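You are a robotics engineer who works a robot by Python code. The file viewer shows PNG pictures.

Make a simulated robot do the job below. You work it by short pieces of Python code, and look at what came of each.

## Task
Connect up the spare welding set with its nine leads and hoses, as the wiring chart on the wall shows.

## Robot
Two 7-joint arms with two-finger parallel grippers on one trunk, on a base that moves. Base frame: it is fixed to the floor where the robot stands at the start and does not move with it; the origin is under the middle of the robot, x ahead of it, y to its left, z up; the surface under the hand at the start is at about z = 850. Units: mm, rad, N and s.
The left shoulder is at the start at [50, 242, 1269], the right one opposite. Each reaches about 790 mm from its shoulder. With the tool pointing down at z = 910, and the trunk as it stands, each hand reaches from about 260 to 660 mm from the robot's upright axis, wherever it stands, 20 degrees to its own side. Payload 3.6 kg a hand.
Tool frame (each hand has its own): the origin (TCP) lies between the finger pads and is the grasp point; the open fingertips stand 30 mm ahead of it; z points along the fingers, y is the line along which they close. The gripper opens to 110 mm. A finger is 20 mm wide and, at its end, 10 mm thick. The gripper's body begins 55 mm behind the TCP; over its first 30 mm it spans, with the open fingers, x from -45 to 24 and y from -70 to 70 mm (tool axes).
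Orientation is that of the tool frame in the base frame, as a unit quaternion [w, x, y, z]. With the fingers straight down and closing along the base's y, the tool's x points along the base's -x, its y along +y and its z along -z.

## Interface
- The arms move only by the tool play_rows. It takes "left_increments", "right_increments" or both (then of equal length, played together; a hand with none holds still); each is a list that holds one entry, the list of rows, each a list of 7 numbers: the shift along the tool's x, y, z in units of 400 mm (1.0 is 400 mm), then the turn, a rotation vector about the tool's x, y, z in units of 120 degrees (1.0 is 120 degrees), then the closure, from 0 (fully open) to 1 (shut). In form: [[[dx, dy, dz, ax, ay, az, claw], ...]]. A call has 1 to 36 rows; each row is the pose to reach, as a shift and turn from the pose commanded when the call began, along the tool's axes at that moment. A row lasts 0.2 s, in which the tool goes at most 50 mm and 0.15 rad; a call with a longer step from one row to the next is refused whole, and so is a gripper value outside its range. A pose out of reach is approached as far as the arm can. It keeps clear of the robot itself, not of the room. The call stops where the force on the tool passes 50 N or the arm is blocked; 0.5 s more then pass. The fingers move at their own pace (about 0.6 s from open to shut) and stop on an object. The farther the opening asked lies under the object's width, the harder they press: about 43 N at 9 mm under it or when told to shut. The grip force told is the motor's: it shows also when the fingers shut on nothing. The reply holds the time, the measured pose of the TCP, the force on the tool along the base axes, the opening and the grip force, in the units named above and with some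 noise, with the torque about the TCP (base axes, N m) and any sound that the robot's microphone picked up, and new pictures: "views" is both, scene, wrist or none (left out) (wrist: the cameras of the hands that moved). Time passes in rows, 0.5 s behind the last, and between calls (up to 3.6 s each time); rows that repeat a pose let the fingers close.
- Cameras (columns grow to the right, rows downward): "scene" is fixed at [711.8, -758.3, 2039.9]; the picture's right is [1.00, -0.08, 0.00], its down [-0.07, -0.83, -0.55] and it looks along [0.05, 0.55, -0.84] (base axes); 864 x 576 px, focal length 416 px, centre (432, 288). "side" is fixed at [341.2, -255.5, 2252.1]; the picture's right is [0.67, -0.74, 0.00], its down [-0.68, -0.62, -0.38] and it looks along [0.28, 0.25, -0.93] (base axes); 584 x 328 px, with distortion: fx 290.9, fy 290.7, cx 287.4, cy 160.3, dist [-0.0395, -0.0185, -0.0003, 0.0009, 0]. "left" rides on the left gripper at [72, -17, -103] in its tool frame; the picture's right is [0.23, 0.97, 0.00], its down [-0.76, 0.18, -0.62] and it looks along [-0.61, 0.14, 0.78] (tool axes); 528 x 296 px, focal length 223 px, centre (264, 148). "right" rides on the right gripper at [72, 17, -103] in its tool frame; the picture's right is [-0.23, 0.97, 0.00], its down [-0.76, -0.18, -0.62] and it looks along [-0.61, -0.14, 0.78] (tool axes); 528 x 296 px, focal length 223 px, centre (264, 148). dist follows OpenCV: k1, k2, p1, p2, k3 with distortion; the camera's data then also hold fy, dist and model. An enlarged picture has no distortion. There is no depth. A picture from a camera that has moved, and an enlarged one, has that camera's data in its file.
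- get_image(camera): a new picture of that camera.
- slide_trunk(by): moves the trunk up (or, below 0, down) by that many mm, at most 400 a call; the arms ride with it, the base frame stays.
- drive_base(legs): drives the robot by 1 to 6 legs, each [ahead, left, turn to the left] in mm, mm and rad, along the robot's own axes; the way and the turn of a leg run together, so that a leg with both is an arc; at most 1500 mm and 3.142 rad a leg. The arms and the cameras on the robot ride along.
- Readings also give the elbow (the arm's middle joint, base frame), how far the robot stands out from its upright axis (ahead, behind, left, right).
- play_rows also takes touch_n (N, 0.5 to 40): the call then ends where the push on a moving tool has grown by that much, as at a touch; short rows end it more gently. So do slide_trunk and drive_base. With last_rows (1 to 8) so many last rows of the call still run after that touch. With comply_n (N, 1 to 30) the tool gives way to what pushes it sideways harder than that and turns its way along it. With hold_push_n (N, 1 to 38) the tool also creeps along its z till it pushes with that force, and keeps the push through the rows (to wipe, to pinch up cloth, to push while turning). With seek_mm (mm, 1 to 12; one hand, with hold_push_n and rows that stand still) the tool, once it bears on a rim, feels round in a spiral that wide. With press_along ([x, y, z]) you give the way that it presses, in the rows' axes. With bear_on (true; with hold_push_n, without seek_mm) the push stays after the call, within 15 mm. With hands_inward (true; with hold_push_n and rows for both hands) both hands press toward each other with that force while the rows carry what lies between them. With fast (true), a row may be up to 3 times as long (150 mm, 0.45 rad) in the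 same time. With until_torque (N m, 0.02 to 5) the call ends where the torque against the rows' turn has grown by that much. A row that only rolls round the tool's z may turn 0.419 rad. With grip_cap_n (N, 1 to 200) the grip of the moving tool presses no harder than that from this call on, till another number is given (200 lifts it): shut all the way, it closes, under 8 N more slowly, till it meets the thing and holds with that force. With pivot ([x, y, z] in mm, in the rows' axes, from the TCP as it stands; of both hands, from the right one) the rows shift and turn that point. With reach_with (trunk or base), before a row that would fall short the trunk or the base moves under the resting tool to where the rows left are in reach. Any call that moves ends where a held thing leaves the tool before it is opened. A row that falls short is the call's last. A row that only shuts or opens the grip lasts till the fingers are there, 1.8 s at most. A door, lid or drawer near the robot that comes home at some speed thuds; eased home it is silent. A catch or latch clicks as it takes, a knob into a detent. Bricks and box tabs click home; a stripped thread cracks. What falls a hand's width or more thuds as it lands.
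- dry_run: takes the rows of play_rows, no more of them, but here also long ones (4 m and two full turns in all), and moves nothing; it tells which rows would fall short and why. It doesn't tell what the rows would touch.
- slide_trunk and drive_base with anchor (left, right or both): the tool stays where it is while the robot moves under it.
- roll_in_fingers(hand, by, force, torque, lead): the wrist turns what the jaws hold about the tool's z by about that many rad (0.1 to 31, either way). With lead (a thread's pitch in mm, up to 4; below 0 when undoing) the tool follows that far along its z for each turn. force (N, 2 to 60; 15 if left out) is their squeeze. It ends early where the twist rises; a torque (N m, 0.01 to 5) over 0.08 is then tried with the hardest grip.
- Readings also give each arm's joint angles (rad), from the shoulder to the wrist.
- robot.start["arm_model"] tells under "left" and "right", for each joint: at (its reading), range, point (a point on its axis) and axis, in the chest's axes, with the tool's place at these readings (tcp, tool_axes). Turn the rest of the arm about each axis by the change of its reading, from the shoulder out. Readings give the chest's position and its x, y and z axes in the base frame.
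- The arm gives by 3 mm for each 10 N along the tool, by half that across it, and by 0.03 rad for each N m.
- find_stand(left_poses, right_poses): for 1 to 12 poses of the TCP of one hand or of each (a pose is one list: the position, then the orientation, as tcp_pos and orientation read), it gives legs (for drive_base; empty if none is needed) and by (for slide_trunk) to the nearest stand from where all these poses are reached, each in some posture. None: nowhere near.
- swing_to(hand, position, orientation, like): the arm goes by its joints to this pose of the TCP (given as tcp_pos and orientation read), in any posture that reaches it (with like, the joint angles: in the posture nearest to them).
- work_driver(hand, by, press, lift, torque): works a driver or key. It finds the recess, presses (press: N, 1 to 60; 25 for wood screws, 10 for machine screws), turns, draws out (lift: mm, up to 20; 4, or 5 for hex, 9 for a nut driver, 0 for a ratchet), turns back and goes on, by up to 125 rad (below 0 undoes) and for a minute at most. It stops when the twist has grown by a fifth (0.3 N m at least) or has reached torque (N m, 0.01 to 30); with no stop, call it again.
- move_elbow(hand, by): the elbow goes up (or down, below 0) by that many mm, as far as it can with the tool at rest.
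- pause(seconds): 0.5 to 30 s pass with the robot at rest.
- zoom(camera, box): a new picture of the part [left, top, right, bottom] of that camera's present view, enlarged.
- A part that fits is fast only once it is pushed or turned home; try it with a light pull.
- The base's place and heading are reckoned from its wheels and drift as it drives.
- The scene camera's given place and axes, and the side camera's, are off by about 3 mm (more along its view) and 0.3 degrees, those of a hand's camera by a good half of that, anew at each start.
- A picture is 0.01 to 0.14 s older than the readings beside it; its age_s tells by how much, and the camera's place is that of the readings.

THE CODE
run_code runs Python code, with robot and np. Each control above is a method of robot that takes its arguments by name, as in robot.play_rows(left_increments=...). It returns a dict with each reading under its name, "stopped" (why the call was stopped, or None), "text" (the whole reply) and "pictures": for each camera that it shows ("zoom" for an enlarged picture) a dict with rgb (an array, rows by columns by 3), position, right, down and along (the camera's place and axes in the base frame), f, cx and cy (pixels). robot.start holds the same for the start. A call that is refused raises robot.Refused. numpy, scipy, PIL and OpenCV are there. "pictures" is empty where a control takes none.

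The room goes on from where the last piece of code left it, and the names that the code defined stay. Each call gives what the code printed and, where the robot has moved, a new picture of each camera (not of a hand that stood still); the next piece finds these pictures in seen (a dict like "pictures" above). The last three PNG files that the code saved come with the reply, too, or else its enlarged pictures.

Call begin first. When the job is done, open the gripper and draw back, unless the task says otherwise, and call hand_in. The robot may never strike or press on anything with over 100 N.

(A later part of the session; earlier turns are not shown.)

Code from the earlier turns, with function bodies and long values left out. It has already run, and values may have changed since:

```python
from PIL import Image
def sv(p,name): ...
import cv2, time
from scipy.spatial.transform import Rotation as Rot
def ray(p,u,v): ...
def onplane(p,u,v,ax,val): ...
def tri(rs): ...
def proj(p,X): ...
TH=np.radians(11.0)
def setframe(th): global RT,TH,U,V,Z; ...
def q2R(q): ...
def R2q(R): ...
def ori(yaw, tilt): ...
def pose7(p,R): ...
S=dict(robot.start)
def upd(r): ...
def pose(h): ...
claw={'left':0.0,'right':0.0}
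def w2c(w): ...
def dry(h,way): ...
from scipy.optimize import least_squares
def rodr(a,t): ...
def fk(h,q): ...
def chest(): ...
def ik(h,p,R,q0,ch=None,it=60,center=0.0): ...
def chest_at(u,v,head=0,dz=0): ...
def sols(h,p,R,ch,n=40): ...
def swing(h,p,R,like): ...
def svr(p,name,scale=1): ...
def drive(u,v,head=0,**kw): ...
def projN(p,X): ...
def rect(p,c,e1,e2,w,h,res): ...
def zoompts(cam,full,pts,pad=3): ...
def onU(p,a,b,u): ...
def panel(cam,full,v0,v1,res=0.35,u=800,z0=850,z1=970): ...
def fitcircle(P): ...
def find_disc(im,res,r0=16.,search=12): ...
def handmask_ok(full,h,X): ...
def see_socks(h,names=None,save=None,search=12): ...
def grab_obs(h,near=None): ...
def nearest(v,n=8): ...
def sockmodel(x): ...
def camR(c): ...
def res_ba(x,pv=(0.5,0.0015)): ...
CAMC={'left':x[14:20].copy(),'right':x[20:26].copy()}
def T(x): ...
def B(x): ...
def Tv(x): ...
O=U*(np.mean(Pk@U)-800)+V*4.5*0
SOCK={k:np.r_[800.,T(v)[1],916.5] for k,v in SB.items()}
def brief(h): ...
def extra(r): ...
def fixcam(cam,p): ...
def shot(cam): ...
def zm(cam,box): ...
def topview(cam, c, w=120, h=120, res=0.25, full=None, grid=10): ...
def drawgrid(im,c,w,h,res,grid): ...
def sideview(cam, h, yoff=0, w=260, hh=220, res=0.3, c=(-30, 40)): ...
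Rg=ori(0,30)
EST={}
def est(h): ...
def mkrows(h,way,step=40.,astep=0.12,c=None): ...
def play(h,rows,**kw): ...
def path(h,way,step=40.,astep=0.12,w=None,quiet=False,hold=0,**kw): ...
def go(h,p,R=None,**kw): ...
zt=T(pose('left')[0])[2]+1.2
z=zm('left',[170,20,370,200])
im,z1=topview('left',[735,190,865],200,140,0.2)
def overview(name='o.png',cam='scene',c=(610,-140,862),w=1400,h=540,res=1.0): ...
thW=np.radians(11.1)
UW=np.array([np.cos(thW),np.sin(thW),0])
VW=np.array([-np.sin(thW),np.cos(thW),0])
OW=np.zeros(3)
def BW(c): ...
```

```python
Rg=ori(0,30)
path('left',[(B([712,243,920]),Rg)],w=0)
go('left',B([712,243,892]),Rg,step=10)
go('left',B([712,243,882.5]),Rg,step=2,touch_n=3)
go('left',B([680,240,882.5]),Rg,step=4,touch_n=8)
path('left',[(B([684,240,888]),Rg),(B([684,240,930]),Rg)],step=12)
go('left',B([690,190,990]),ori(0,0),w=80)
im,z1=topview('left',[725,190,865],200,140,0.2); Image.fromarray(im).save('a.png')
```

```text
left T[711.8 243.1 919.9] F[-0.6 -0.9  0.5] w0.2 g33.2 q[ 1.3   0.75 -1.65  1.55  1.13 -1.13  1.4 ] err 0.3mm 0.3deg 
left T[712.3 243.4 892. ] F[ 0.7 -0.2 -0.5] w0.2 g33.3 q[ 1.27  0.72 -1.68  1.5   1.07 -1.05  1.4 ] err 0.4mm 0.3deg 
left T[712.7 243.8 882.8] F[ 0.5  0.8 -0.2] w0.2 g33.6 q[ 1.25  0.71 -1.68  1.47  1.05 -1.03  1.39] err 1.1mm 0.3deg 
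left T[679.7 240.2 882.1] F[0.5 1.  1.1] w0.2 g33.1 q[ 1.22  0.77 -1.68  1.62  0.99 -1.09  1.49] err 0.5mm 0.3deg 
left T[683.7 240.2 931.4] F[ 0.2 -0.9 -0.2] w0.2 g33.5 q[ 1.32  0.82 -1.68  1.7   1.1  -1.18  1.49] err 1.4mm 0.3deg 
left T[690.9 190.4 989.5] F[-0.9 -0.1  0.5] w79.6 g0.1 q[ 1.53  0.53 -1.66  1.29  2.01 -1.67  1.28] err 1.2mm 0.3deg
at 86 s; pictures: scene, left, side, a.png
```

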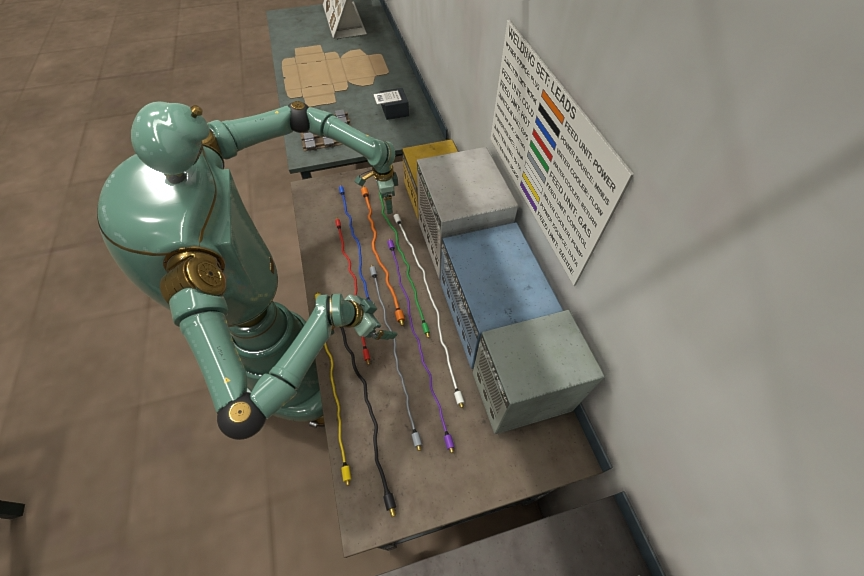

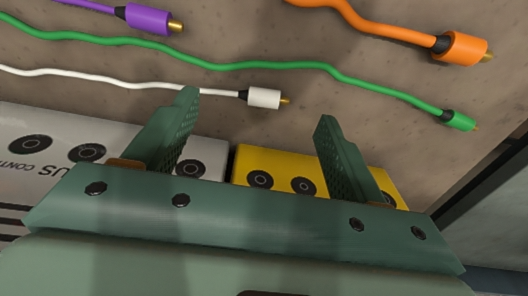

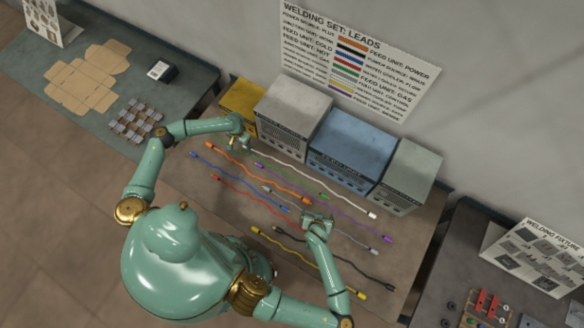

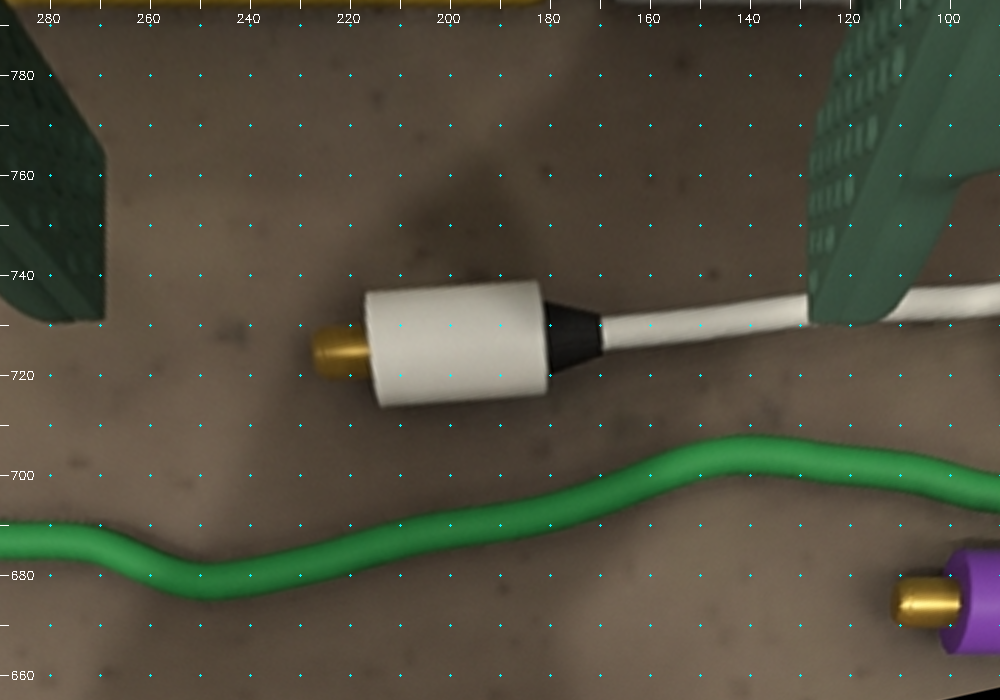

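```python
from scipy.spatial import ConvexHull
KIND={'white':'s','grey':'s','yellow':'s','purple':'s','orange':'p','black':'p','blue':'h','red':'h','green':'h'}
DIM={'s':dict(r=10.,L=34.,pr=4.5,pl=12.),'p':dict(r=12.,L=36.,pr=6.,pl=18.),'h':dict(r=8.,L=34.,pr=3.5,pl=14.)}
ZT=855.
def axdir(yaw,pitch=0):
    y=np.radians(yaw);p=np.radians(pitch);return np.cos(p)*(np.cos(y)*U+np.sin(y)*V)+np.sin(p)*Z
def rims(c,d,r,a,b,n=48):
    e1=np.cross(d,Z);e1/=np.linalg.norm(e1);e2=np.cross(d,e1);t=np.linspace(0,2*np.pi,n,endpoint=False)
    ring=r*(np.cos(t)[:,None]*e1+np.sin(t)[:,None]*e2);return np.r_[c+d*a+ring,c+d*b+ring]
def hull2(p,P):
    uv=projN(p,P);H=ConvexHull(uv);return uv[H.vertices],H.equations
def edgepts(p,P,rad,excl=()):
    g=cv2.GaussianBlur(np.sqrt(p['rgb'].astype(np.float32)+4),(0,0),1.0)
    poly,eq=hull2(p,P); pl_=np.r_[poly,poly[:1]]; sl=np.linalg.norm(np.diff(pl_,axis=0),axis=1); cs=np.r_[0,np.cumsum(sl)]
    s=np.linspace(0,cs[-1],120,endpoint=False); i=np.searchsorted(cs,s,'right')-1
    tg=(pl_[i+1]-pl_[i])/sl[i][:,None]; pt=pl_[i]+tg*(s-cs[i])[:,None]; nr=np.c_[tg[:,1],-tg[:,0]]
    off=np.arange(-rad,rad+.01,0.5); Q=(pt[:,None]+nr[:,None]*off[None,:,None]-0.5).astype(np.float32)
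    pr_=cv2.remap(g,Q[...,0],Q[...,1],cv2.INTER_LINEAR,borderMode=cv2.BORDER_REPLICATE); gr=np.linalg.norm(np.gradient(pr_,axis=1),axis=2)
    j=(gr*np.exp(-0.5*(off/rad*1.1)**2)).argmax(1); E=pt+nr*off[j][:,None]; w=gr[np.arange(len(j)),j]; w=np.minimum(1,w/np.percentile(w,50))
    H,W=g.shape[:2]; w[(E[:,0]<2)|(E[:,1]<2)|(E[:,0]>W-2)|(E[:,1]>H-2)]=0
    for X in excl:
        _,e2=hull2(p,X); w[(E@e2[:,:2].T+e2[:,2]).max(1)<3]=0
    return E,w
def fitplug(views,col,u,v,yaw,z=None,pitch=0,free=(),save=None,rads=(4,2.5,1.5,1.0),excl=None):
    D=DIM[KIND[col]]; x0=np.array([u,v,ZT+D['r'] if z is None else z,yaw,pitch,D['r'],D['L']],float); x=x0.copy()
    sig=np.array([20,20,0.05,20,0.05,0.02,0.02]); 
    for f_,i,s_ in(('z',2,10),('pitch',4,10),('r',5,3),('L',6,5)):
        if f_ in free: sig[i]=s_
    def PP(x): return rims(B(x[:3]),axdir(x[3],x[4]),x[5],-x[6]/2,x[6]/2)
    for rad in rads:
        Es=[]
        for p in views:
            s_=p['f']/((B(x[:3])-p['position'])@p['along']); Es.append(edgepts(p,PP(x),rad*s_,excl or ())+(s_,))
        def f(x):
            out=[]
            for p,(E,w,s_) in zip(views,Es):
                _,eq=hull2(p,PP(x)); out.append(w*(E@eq[:,:2].T+eq[:,2]).max(1)/s_/0.3)
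            out=np.concatenate(out); out=np.sign(out)*np.sqrt(np.log1p(out**2))
            return np.r_[out,(x-x0)/sig]
        so=least_squares(f,x,diff_step=None,x_scale=np.minimum(sig,1)); x=so.x
    if save:
        ims=[]
        for p,(E,w,s_) in zip(views,Es):
            im=cv2.resize(p['rgb'],None,fx=2,fy=2,interpolation=cv2.INTER_CUBIC); c=B(x[:3]);d=axdir(x[3],x[4])
            for Pm in (PP(x),rims(c,d,D['pr'],x[6]/2,x[6]/2+D['pl'])):
                cv2.polylines(im,[(hull2(p,Pm)[0]*2*16-8).astype(np.int32)],True,(0,255,255),1,cv2.LINE_AA,4)
            ims.append(im[::-1,::-1] if p['cam'] in CAMC else im)
        Wm=max(i.shape[1] for i in ims); Image.fromarray(np.vstack([np.pad(i,((0,0),(0,Wm-i.shape[1]),(0,0))) for i in ims])).save(save)
    return x,float(np.sqrt(np.mean(so.fun**2)))
def zoomat(cam,c,half=38,full=None):
    full=full or shot(cam); X=B(c); s_=full['f']/((X-full['position'])@full['along']); uv=proj(full,X); H,W=full['rgb'].shape[:2]; hw=half*s_
    return zm(cam,[max(uv[0]-hw,0),max(uv[1]-hw,0),min(uv[0]+hw,W),min(uv[1]+hw,H)])
v1=zoomat('left',[726,198,865])
go('left',B([660,200,930]),ori(0,30))
v2=zoomat('left',[726,198,865])
print(fitplug([v1,v2],'white',726,198.5,93.5,free=('z','pitch','r','L'),save='a.png'))
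path('left',[(B([660,230,1050]),ori(0,30))])
r=upd(robot.slide_trunk(by=-120,anchor='both')); EST.clear(); print(r['text'])
```

```text
left T[658.  200.8 930.6] F[-0.2 -0.2 -0.7] w79.6 g0.1 q[ 1.33  0.76 -1.7   1.8   1.08 -1.28  1.67] err 2.2mm 0.2deg 
(array([728.171, 198.594, 860.67 ,  95.052,   2.089,  10.532,  34.386]), 0.24955029863808892)
left T[ 659.9  230.5 1050.1] F[-0.4  0.9 -0.5] w79.6 g0.1 q[ 1.56  0.91 -1.64  1.96  1.41 -1.46  1.6 ] err 0.5mm 0.3deg 
t: 91.3
left_tcp_pos: [599.6, 356.5, 1050.6]
left_orientation: [0.256, -0.097, 0.962, 0.024]
left_ft_force: [0.9, -0.6, -0.3]
left_wrist_torque: [0.0, 0.02, 0.03]
left_grip_width: 79.6
left_grip_force: 0.0
left_joint angles: [1.929, 0.969, -1.557, 2.096, 1.792, -1.726, 1.684]
left_elbow: [315.2, 551.6, 1186.0]
right_tcp_pos: [607.0, -183.2, 1029.1]
right_orientation: [0.29, -0.258, 0.918, 0.081]
right_ft_force: [-0.7, -0.4, -0.1]
right_wrist_torque: [-0.01, -0.01, 0.0]
right_grip_width: 109.9
right_grip_force: 0.0
right_joint angles: [0.932, 1.445, -0.56, 2.445, 1.745, -1.497, 1.063]
right_elbow: [371.5, -488.0, 1126.0]
trunk travel left (down, up): [-264.0, 499.0]
robot x, y, heading: [127.1, 27.1, 0.188]
stands out: [548.0, 277.0, 545.0, 619.0]
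chest position: [193.3, 37.5, 1152.2]
chest axes: [[0.9657, 0.1869, -0.1801], [-0.19, 0.9818, 0.0001], [0.1768, 0.0342, 0.9836]]
at 91 s; pictures: scene, left, side, a.png
```

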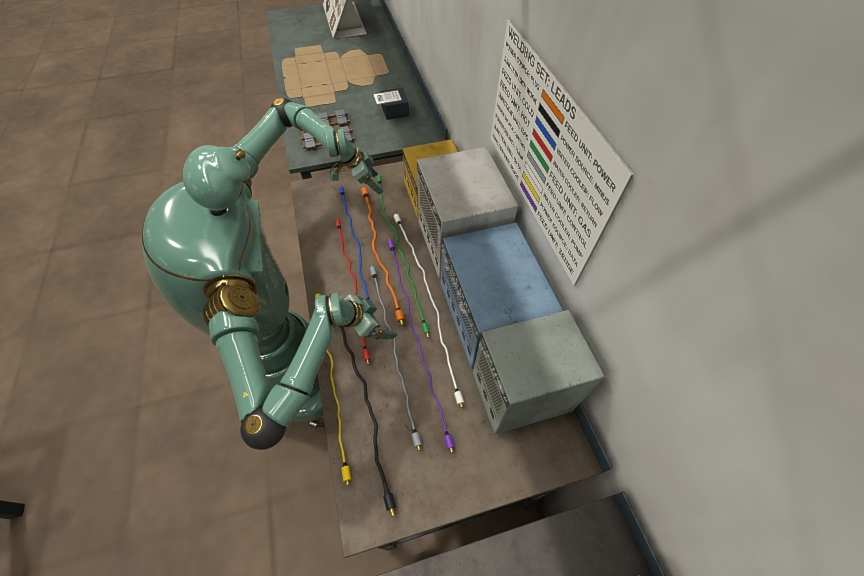

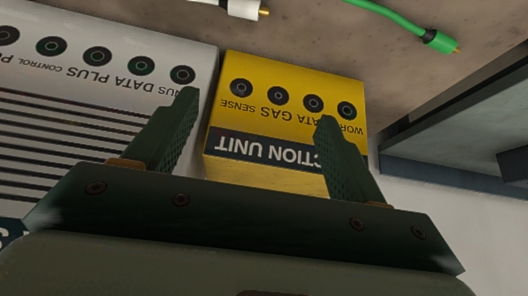

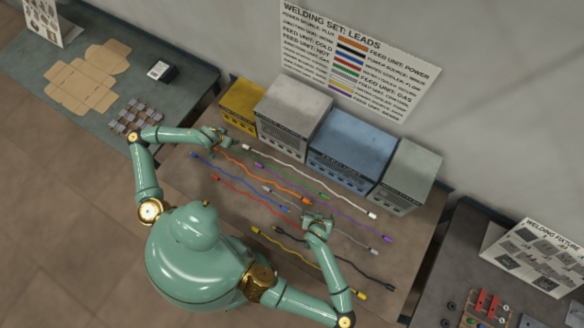

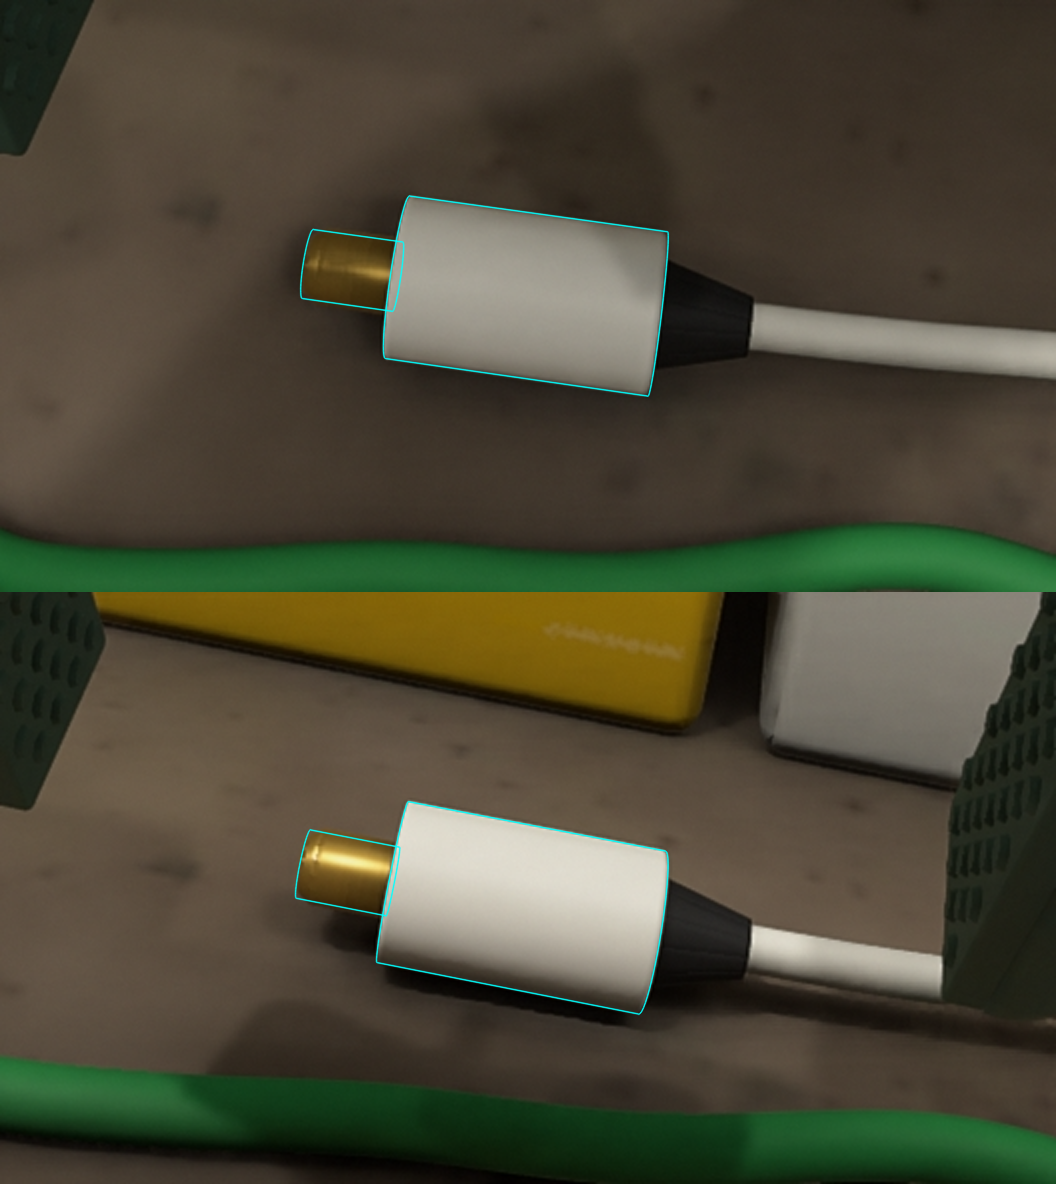

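```python
ZT=852.5; DIM['s'].update(r=10.5,L=34.2,pr=5.,pl=12.)
def baseT():
    x,y,th=S['robot x, y, heading']; return T([x,y,0]),np.degrees(th-TH)
def chest_at(u,v,head=0):
    x,y,th=S['robot x, y, heading']; c,Rc=chest(); Rz=Rot.from_euler('z',TH+np.radians(head)-th).as_matrix()
    return B([u,v,0])+Rz@(c-[x,y,0]),Rz@Rc
QN=np.array([1.1,0.8,-1.1,1.6,1.2,-1.3,1.1])
def evalpath(h,way,ch,q=None,n=4):
    q=QN.copy() if q is None else np.array(q); out=[]; pa=None
    for p,R in way:
        if pa is not None:
            rv=Rot.from_matrix(Ra.T@R).as_rotvec()
            for i in range(1,n): q,e,m,el=ik(h,pa+(p-pa)*i/n,Ra@Rot.from_rotvec(rv*i/n).as_matrix(),q,ch,it=14,center=0.3)
        q,e,m,el=ik(h,p,R,q,ch,it=40,center=0.3); out.append((round(e,1),round(m,2),round(q[3],2),int(T(el)[2]))); pa,Ra=p,R
    return out
for vb in (100,170,240):
    print(vb,evalpath('right',[(B([700,vb-100,980]),ori(40,30)),(B([724,185,883]),ori(80,30)),(B([700,100,960]),ori(40,30)),(B([769,-73,935]),ori(0,30))],chest_at(125,vb)))
for vb in (-100,0,100):
    print('L',vb,evalpath('left',[(B([700,vb+200,980]),ori(40,30)),(B([724,185,883]),ori(80,30)),(B([700,100,960]),ori(40,30)),(B([769,-73,935]),ori(0,30))],chest_at(125,vb)))
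```

```text
100 [(np.float64(0.0), np.float64(0.73), np.float64(1.78), 1072), (np.float64(0.0), np.float64(0.41), np.float64(0.97), 1049), (np.float64(0.0), np.float64(0.76), np.float64(1.63), 1095), (np.float64(0.0), np.float64(0.97), np.float64(1.55), 1089)]
170 [(np.float64(0.0), np.float64(0.73), np.float64(1.78), 1072), (np.float64(0.0), np.float64(0.61), np.float64(1.17), 1034), (np.float64(0.0), np.float64(0.77), np.float64(1.74), 1079), (np.float64(0.0), np.float64(0.94), np.float64(1.58), 1079)]
240 [(np.float64(0.0), np.float64(0.73), np.float64(1.78), 1072), (np.float64(0.0), np.float64(0.78), np.float64(1.29), 1026), (np.float64(0.0), np.float64(0.71), np.float64(1.8), 1071), (np.float64(0.0), np.float64(0.96), np.float64(1.55), 1074)]
L -100 [(np.float64(0.0), np.float64(0.46), np.float64(1.75), 1145), (np.float64(0.0), np.float64(0.14), np.float64(1.32), 1150), (np.float64(0.0), np.float64(0.49), np.float64(1.75), 1166), (np.float64(0.0), np.float64(0.59), np.float64(1.3), 1101)]
L 0 [(np.float64(0.0), np.float64(0.46), np.float64(1.75), 1145), (np.float64(0.0), np.float64(0.07), np.float64(1.2), 1173), (np.float64(0.0), np.float64(0.38), np.float64(1.58), 1191), (np.float64(0.0), np.float64(0.26), np.float64(0.94), 1109)]
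L 100 [(np.float64(0.0), np.float64(0.46), np.float64(1.75), 1145), (np.float64(0.0), np.float64(0.04), np.float64(0.91), 1152), (np.float64(0.0), np.float64(0.35), np.float64(1.29), 1180), (np.float64(257.7), np.float64(0.0), np.float64(0.03), 1126)]
at 91 s; pictures: none, as the robot has not moved
```

```python
def drive(u,v,head=0,**kw):
    x,y,th=S['robot x, y, heading']; d=B([u,v,0])[:2]-[x,y]
    dl=np.array([[np.cos(th),np.sin(th)],[-np.sin(th),np.cos(th)]])@d
    dth=TH+np.radians(head)-th
    legs=[[float(dl[0]),float(dl[1]),0.0]]
    if abs(dth)>0.03: legs.append([0,0,float(dth)])
    r=upd(robot.drive_base(legs=legs,**kw)); EST.clear()
    b,hd=baseT(); print('base',b.round(1),round(hd,2),r['stopped'] or '',extra(r)); return r
def park(h):
    b,_=baseT(); s=1 if h=='left' else -1
    return go(h,B([b[0]+440,b[1]+s*330,1060]),ori(-s*10,35),quiet=True)
def register(h,ks=None,apply=True,save=None,yaw=True,search=14):
    global O
    o=see_socks(h,names=ks,save=save,search=search)
    if len(o)<2: print('register: too few',list(o)); return None
    def f(x):
        r=[]
        vm=np.mean([SOCK[k][1] for k in o])
        for k,v in o.items():
            X=B(SOCK[k]+[x[0]-x[2]*(SOCK[k][1]-vm),x[1],x[3]]); pc=v['cam']['position']; d=v['X']-pc; d/=np.linalg.norm(d)
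            r+=list(np.cross(d,X-pc)/0.25)
        return np.r_[r,x[0]/4,x[1]/10,x[2]/(0.006 if yaw else 1e-5),x[3]/1.0]
    so=least_squares(f,np.zeros(4),x_scale=[1,1,.002,1],loss='soft_l1'); x=so.x; vm=np.mean([SOCK[k][1] for k in o])
    print(f'register {h} n={len(o)} du {x[0]:.2f} dv {x[1]:.2f} dyaw {np.degrees(x[2]):.2f} dz {x[3]:.2f} rms {np.sqrt(np.mean(so.fun**2)):.2f}')
    if apply:
        Xc=B([800+x[0],vm+x[1],0]); setframe(TH+x[2]); O=Xc-RT@np.array([800,vm,0])
    return x
def tiny(): Image.fromarray(np.zeros((4,4,3),np.uint8)).save('t.png')
park('left'); drive(125,160)
go('right',B([660,30,980]),ori(10,35))
register('right',nearest(60,8))
go('right',B([680,150,970]),ori(50,20),w=80)
vw=zoomat('right',[727,198,863]); print(fitplug([vw],'white',727,198.5,94,save='a.png'))
```

```text
left T[ 571.6  328.2 1059.5] F[-0.1  0.4 -0.6] w79.6 g0.1 q[ 1.89  1.53 -1.44  2.4   1.81 -1.52  1.19] err 3.2mm 0.1deg 
base [129.8 155.9   0. ] -0.49  
right T[661.4  29.3 980.4] F[ 0.2 -1.2 -0.6] w109.9 g0.1 q[ 1.24  0.58 -1.01  2.06  1.45 -2.07  1.68] err 1.6mm 0.3deg 
register right n=6 du 0.46 dv -0.16 dyaw 0.04 dz 1.00 rms 0.44
right T[680.6 149.3 969.9] F[-0.  -0.2  0.1] w80.1 g0.2 q[ 1.35  0.22 -1.02  1.56  1.72 -2.02  0.9 ] err 0.9mm 0.2deg 
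(array([726.196, 199.233, 862.989,  93.435,  -0.   ,  10.478,  34.198]), 0.3542704109459063)
at 98 s; pictures: scene, right, left, side, a.png
```

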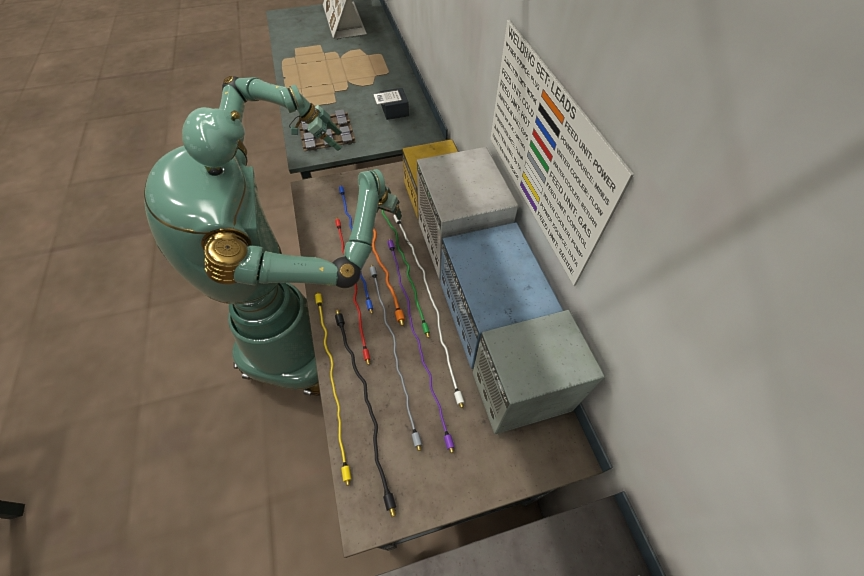

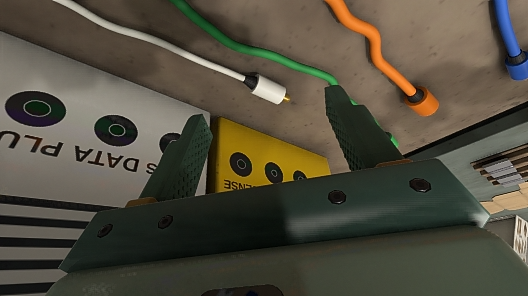

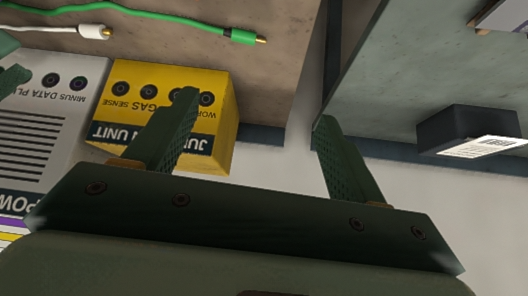

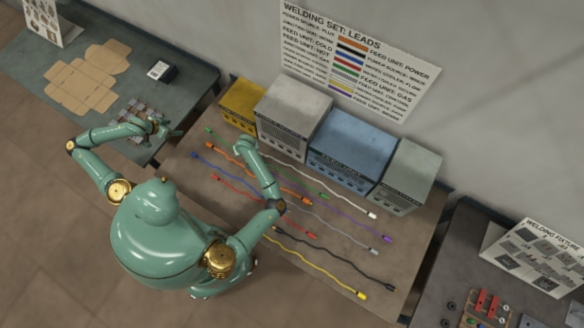

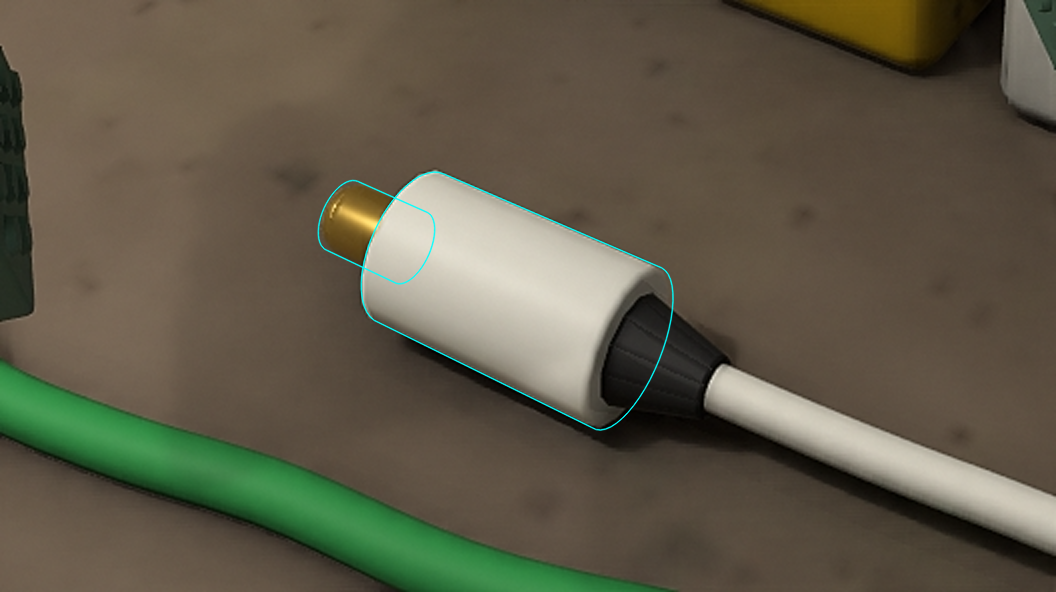

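```python
TILT=30.; ZG=882.; GOFF=13.
def grasp_pose(u,v,yaw,dz=0,off=None):
    return B([u,v,ZG+dz])-axdir(yaw)*(GOFF if off is None else off),ori(yaw,TILT)
def grip(h,w,**kw):
    claw[h]=w2c(w); r=play(h,[[0,0,0,0,0,0,claw[h]]],**kw); print(brief(h),extra(r)); return r
p,Rg=grasp_pose(726.5,199,83,45)
go('right',p,Rg,w=33,step=25,astep=0.1)
p,Rg=grasp_pose(726.5,199,83,22)
go('right',p,Rg,step=8,touch_n=4)
svr(zm('right',[170,20,370,200]),'a.png',2)
```

```text
right T[723.7 186.5 928. ] F[0.1 0.8 1. ] w33.1 g0.1 q[ 1.26  0.05 -0.85  1.13  1.68 -1.78 -0.11] err 1.6mm 0.3deg 
right T[724.8 185.9 904.9] F[0.2 0.5 0.3] w33.1 g0.1 q[ 1.23  0.05 -0.85  1.11  1.64 -1.74 -0.16] err 0.9mm 0.4deg
at 101 s; pictures: scene, right, side, a.png
```

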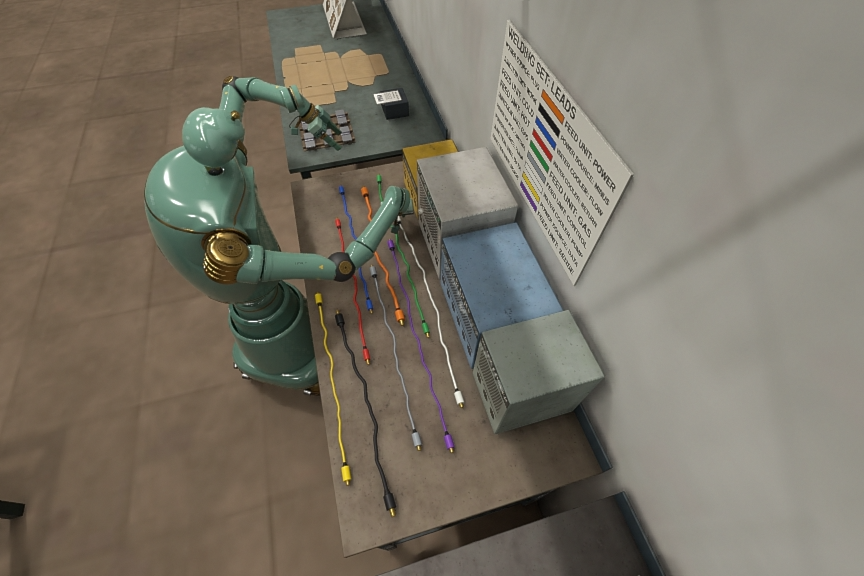

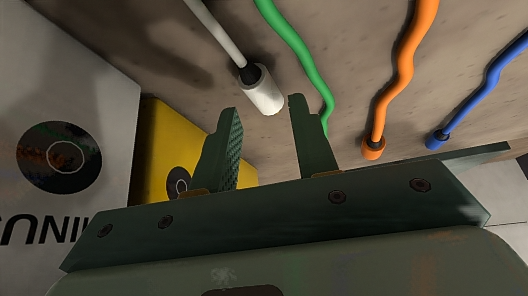

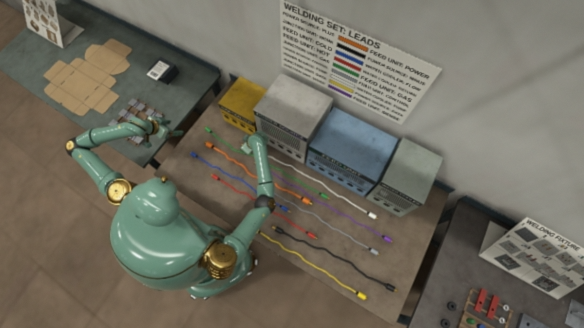

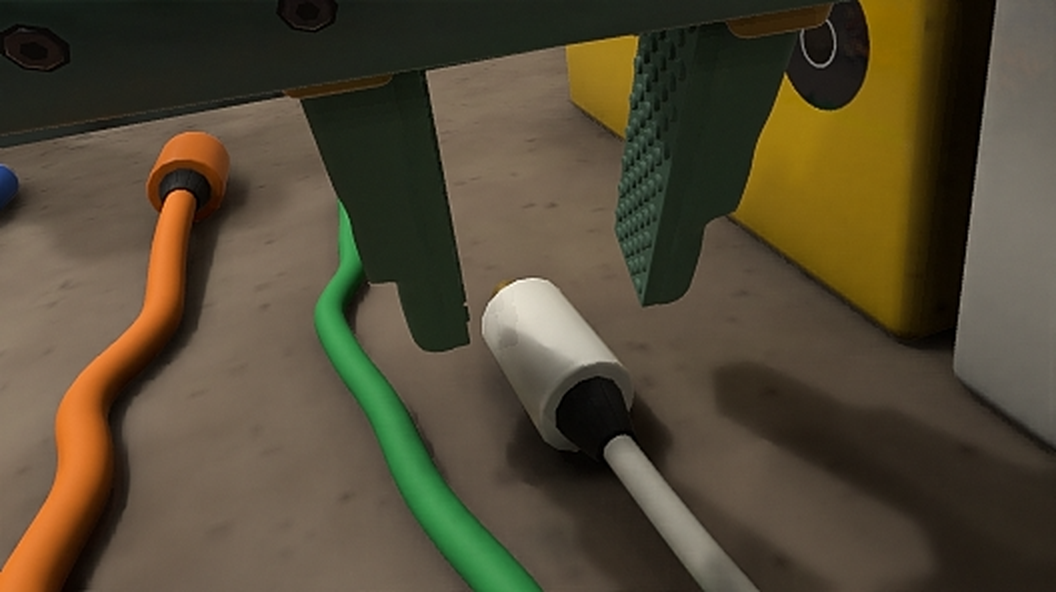

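```python
p,Rg=grasp_pose(726.5,199,83,-3)
r=go('right',p,Rg,step=2.5,touch_n=3)
zt=T(pose('right')[0])[2]; p[2]=zt+1.3
go('right',p,Rg,step=2)
grip('right',0)
def fingers(h):
    p,R_=pose(h); w=S[h+'_grip_width']/2; out=[]
    for s in(1,-1):
        out.append(np.array([p+R_@[x_,s*y_,z_] for x_ in(-11,9.5) for y_ in(w+0.5,w+12) for z_ in(-50,28)]))
    return out
HELD={}
def inhand(h,col,save='a.png',free=('z',),guess=None):
    p,R_=pose(h); D=DIM[KIND[col]]
    c_l,d_l=guess or HELD.get(h) or (None,None)
    if c_l is None:
        R0=ori(0,TILT); c_l=R0.T@(U*GOFF+Z*(ZT+D['r']-ZG)); d_l=R0.T@U
    c=T(p+R_@c_l); d=Tv(R_@d_l); vw=zoomat(h,c,34)
    x,e=fitplug([vw],col,c[0],c[1],np.degrees(np.arctan2(d[1],d[0])),z=c[2],pitch=np.degrees(np.arcsin(d[2])),free=free,save=save,excl=fingers(h),rads=(3,2,1.2,0.8))
    c2=R_.T@(B(x[:3])-p); d2=R_.T@axdir(x[3],x[4]); R0=ori(0,TILT)
    dd=Tv(R0@d2); tip=Tv(R0@(c2+d2*(D['L']/2+D['pl'])))
    print('in hand: centre',Tv(R0@c2).round(2),'yaw %.1f pitch %.1f'%(np.degrees(np.arctan2(dd[1],dd[0])),np.degrees(np.arcsin(dd[2]))),'tip',tip.round(1),'rms %.2f'%e)
    return c2,d2
a=inhand('right','white',free=())
a=inhand('right','white',free=('z','pitch'),save='b.png')
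```

```text
right T[725.2 186.  880.8] F[0.5 1.1 0.2] w33.1 g0.0 q[ 1.2   0.04 -0.86  1.06  1.6  -1.69 -0.22] err 1.8mm 0.2deg stopped in row 11 (right hand): the force on the tool changed by as much as was asked; the commanded pose now lies on the row's line, as far along as the tool got
right T[724.6 186.4 883.1] F[-0.7  0.  -0.1] w33.1 g0.1 q[ 1.19  0.04 -0.85  1.09  1.6  -1.68 -0.22] err 1.1mm 0.5deg 
right T[725.  187.1 882.4] F[ 0.5 -0.6 -0.4] w19.3 g43.1 q[ 1.19  0.04 -0.85  1.08  1.59 -1.68 -0.22] 
in hand: centre [ 10.46  -0.01 -19.01] yaw 0.7 pitch -0.0 tip [ 39.6   0.3 -19. ] rms 0.48
in hand: centre [ 14.74  -0.88 -21.93] yaw -0.7 pitch 1.8 tip [ 43.8  -1.2 -21. ] rms 0.21
at 105 s; pictures: scene, right, side, a.png, b.png
```

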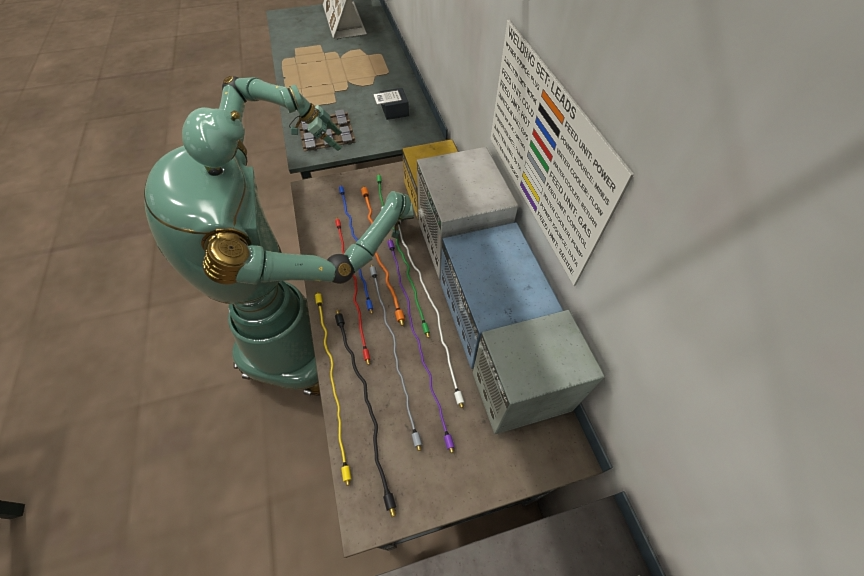

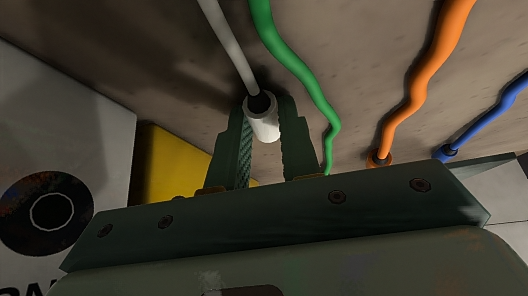

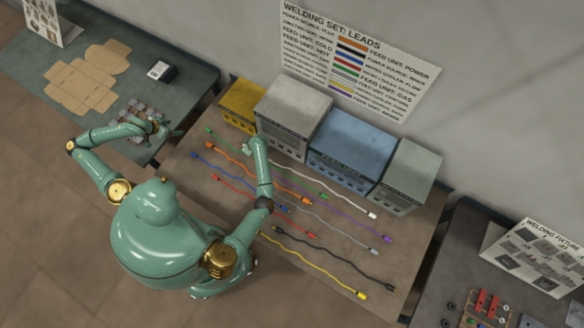

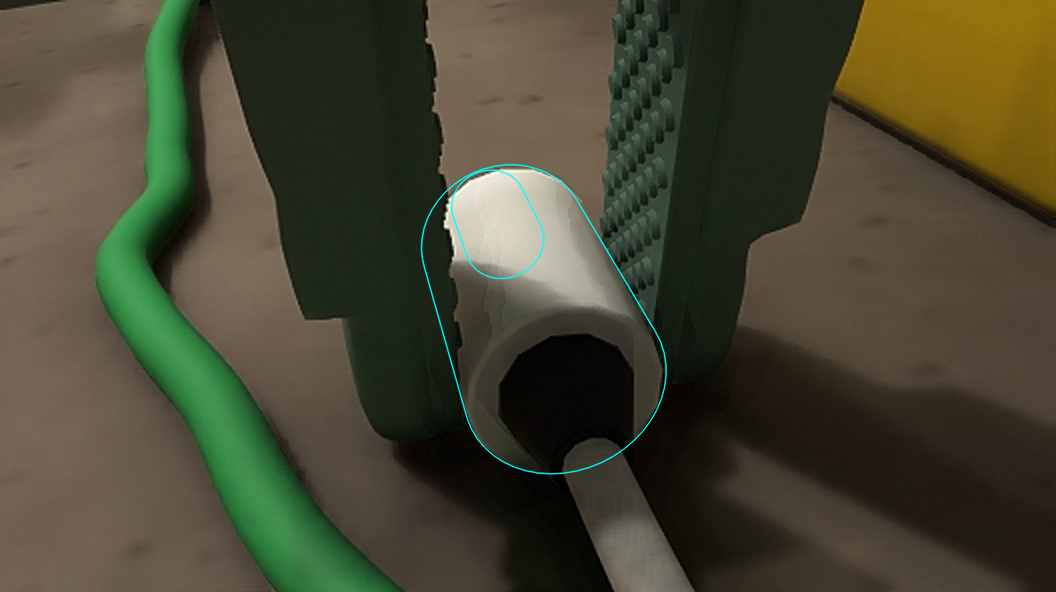

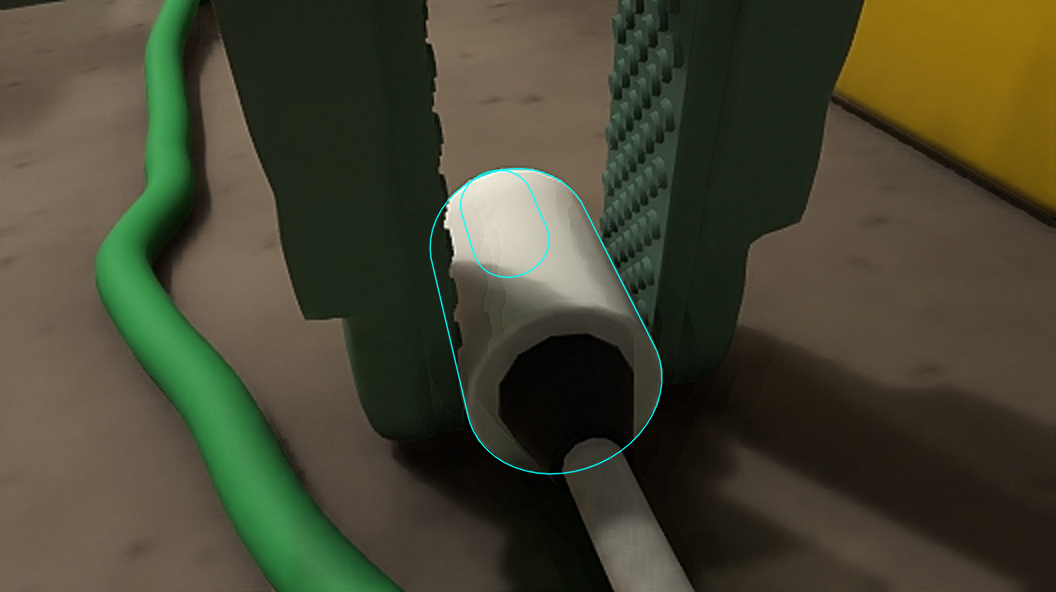

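```python
path('right',[(B([722,185,920]),ori(80,30))],step=12)
path('right',[(B([720,130,960]),ori(40,30)),(B([735,40,970]),ori(10,30)),(B([735,-100,965]),ori(0,30))],step=18,astep=0.08)
overview('a.png',w=1401);
a=inhand('right','white',free=('z','pitch'),save='b.png')
```

```text
right T[722.  184.4 919.7] F[-0.1 -0.3 -0.2] w19.5 g43.0 q[ 1.24  0.07 -0.86  1.18  1.64 -1.75 -0.06] err 0.7mm 0.3deg 
right T[ 733.2 -100.4  965.4] F[-0.5 -0.1 -0.9] w19.5 g43.4 q[ 1.16  0.69 -0.78  1.75  1.43 -1.94  1.33] err 1.9mm 0.1deg 
in hand: centre [ 33.22  -1.95 -31.75] yaw -2.7 pitch 16.5 tip [ 61.1  -3.3 -23.5] rms 0.52
at 112 s; pictures: scene, right, side, a.png, b.png
```

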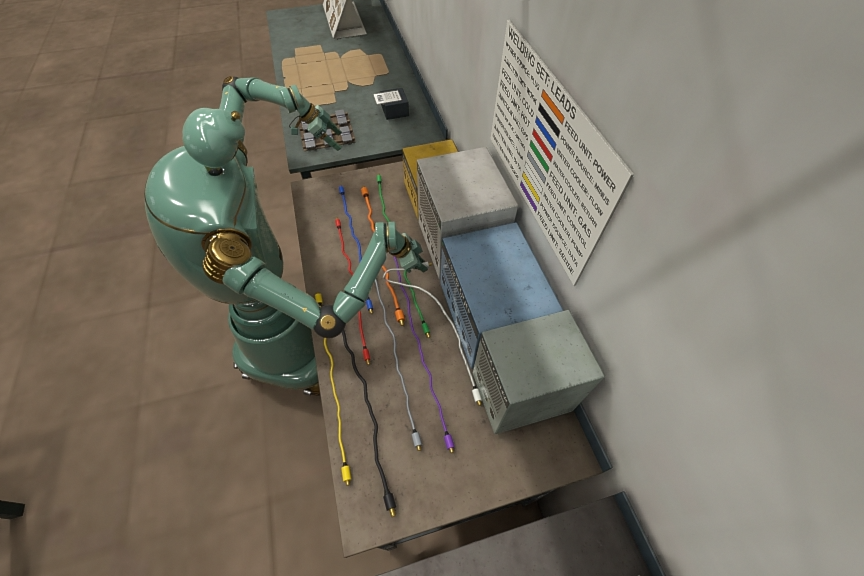

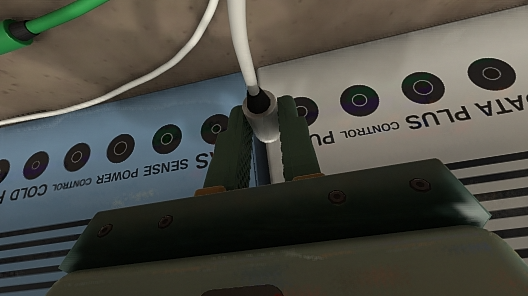

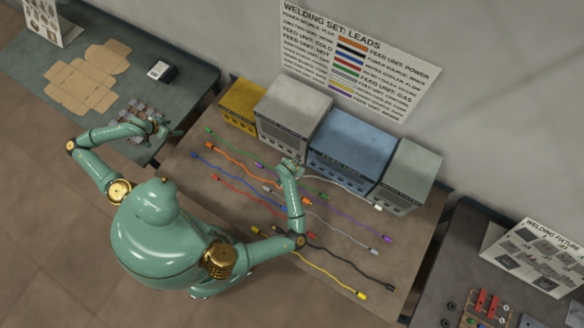

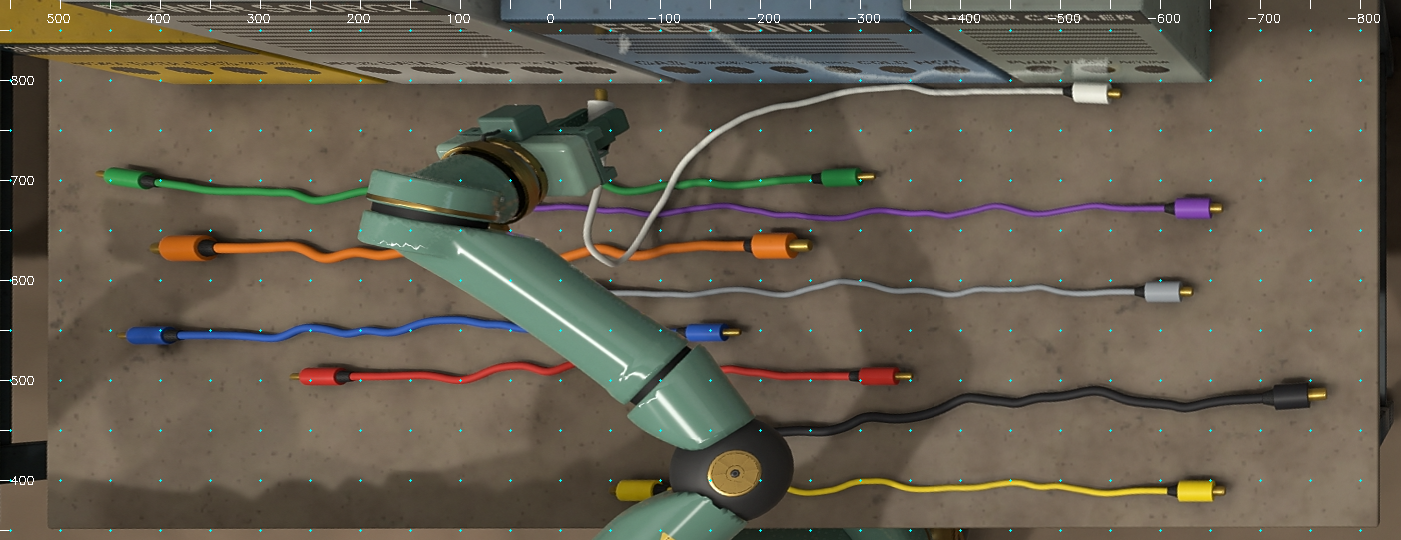

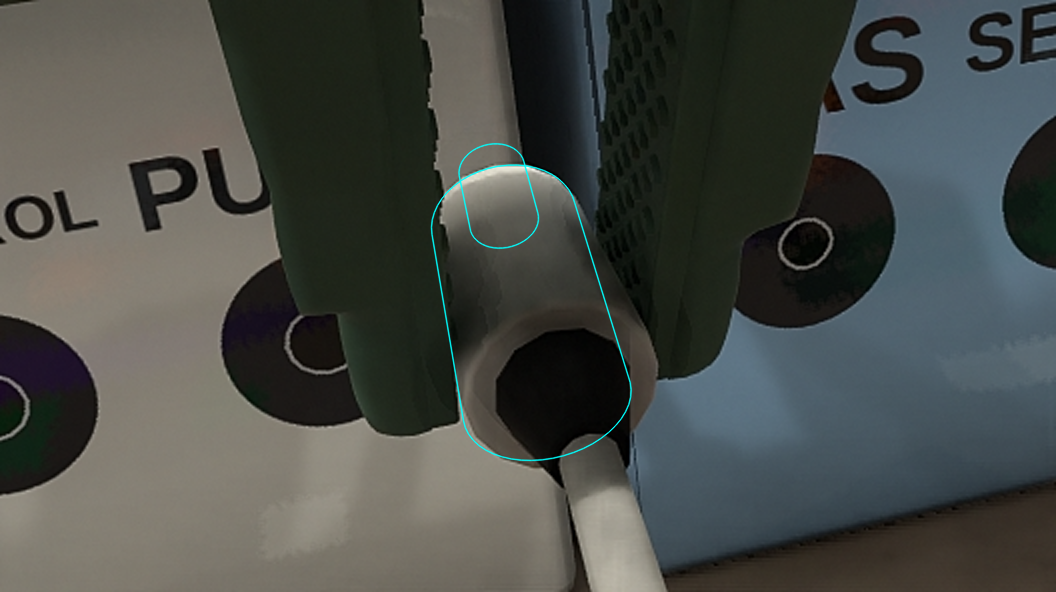

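```python
register('right',nearest(-90,6))
R0=ori(0,TILT)
tipoff=np.array([12.5+17.1+12,0,-19.5])
go('right',B(SOCK['P_PUMP']-tipoff-[15,0,0]),ori(0,30),step=15)
path('left',[(B([640,300,1020]),ori(-50,35)),(B([700,90,965]),ori(-75,35))],w=110)
im,px=sideview('left','right',0,w=130,hh=90,res=0.13,c=(20,-10))
p,R_=pose('right')
cv2.drawMarker(im,px(p),(255,255,0),0,20); cv2.drawMarker(im,px(p+RT@tipoff),(0,255,255),0,20); cv2.drawMarker(im,px(B(SOCK['P_PUMP'])),(255,0,255),0,20)
Image.fromarray(im).save('a.png')
```

```text
register right n=5 du -0.47 dv -0.59 dyaw 0.07 dz -0.36 rms 0.19
right T[742.  -72.7 935.9] F[-0.2  0.5  0.5] w19.5 g43.1 q[ 1.13  0.61 -0.83  1.69  1.32 -1.89  1.32] err 1.6mm 0.2deg 
left T[701.8  87.4 964.5] F[0.4 0.2 0.1] w110.2 g0.1 q[ 1.61  0.24 -1.44  1.36  1.88 -1.23  0.12] err 3.2mm 0.4deg
at 116 s; pictures: scene, right, left, side, a.png
```

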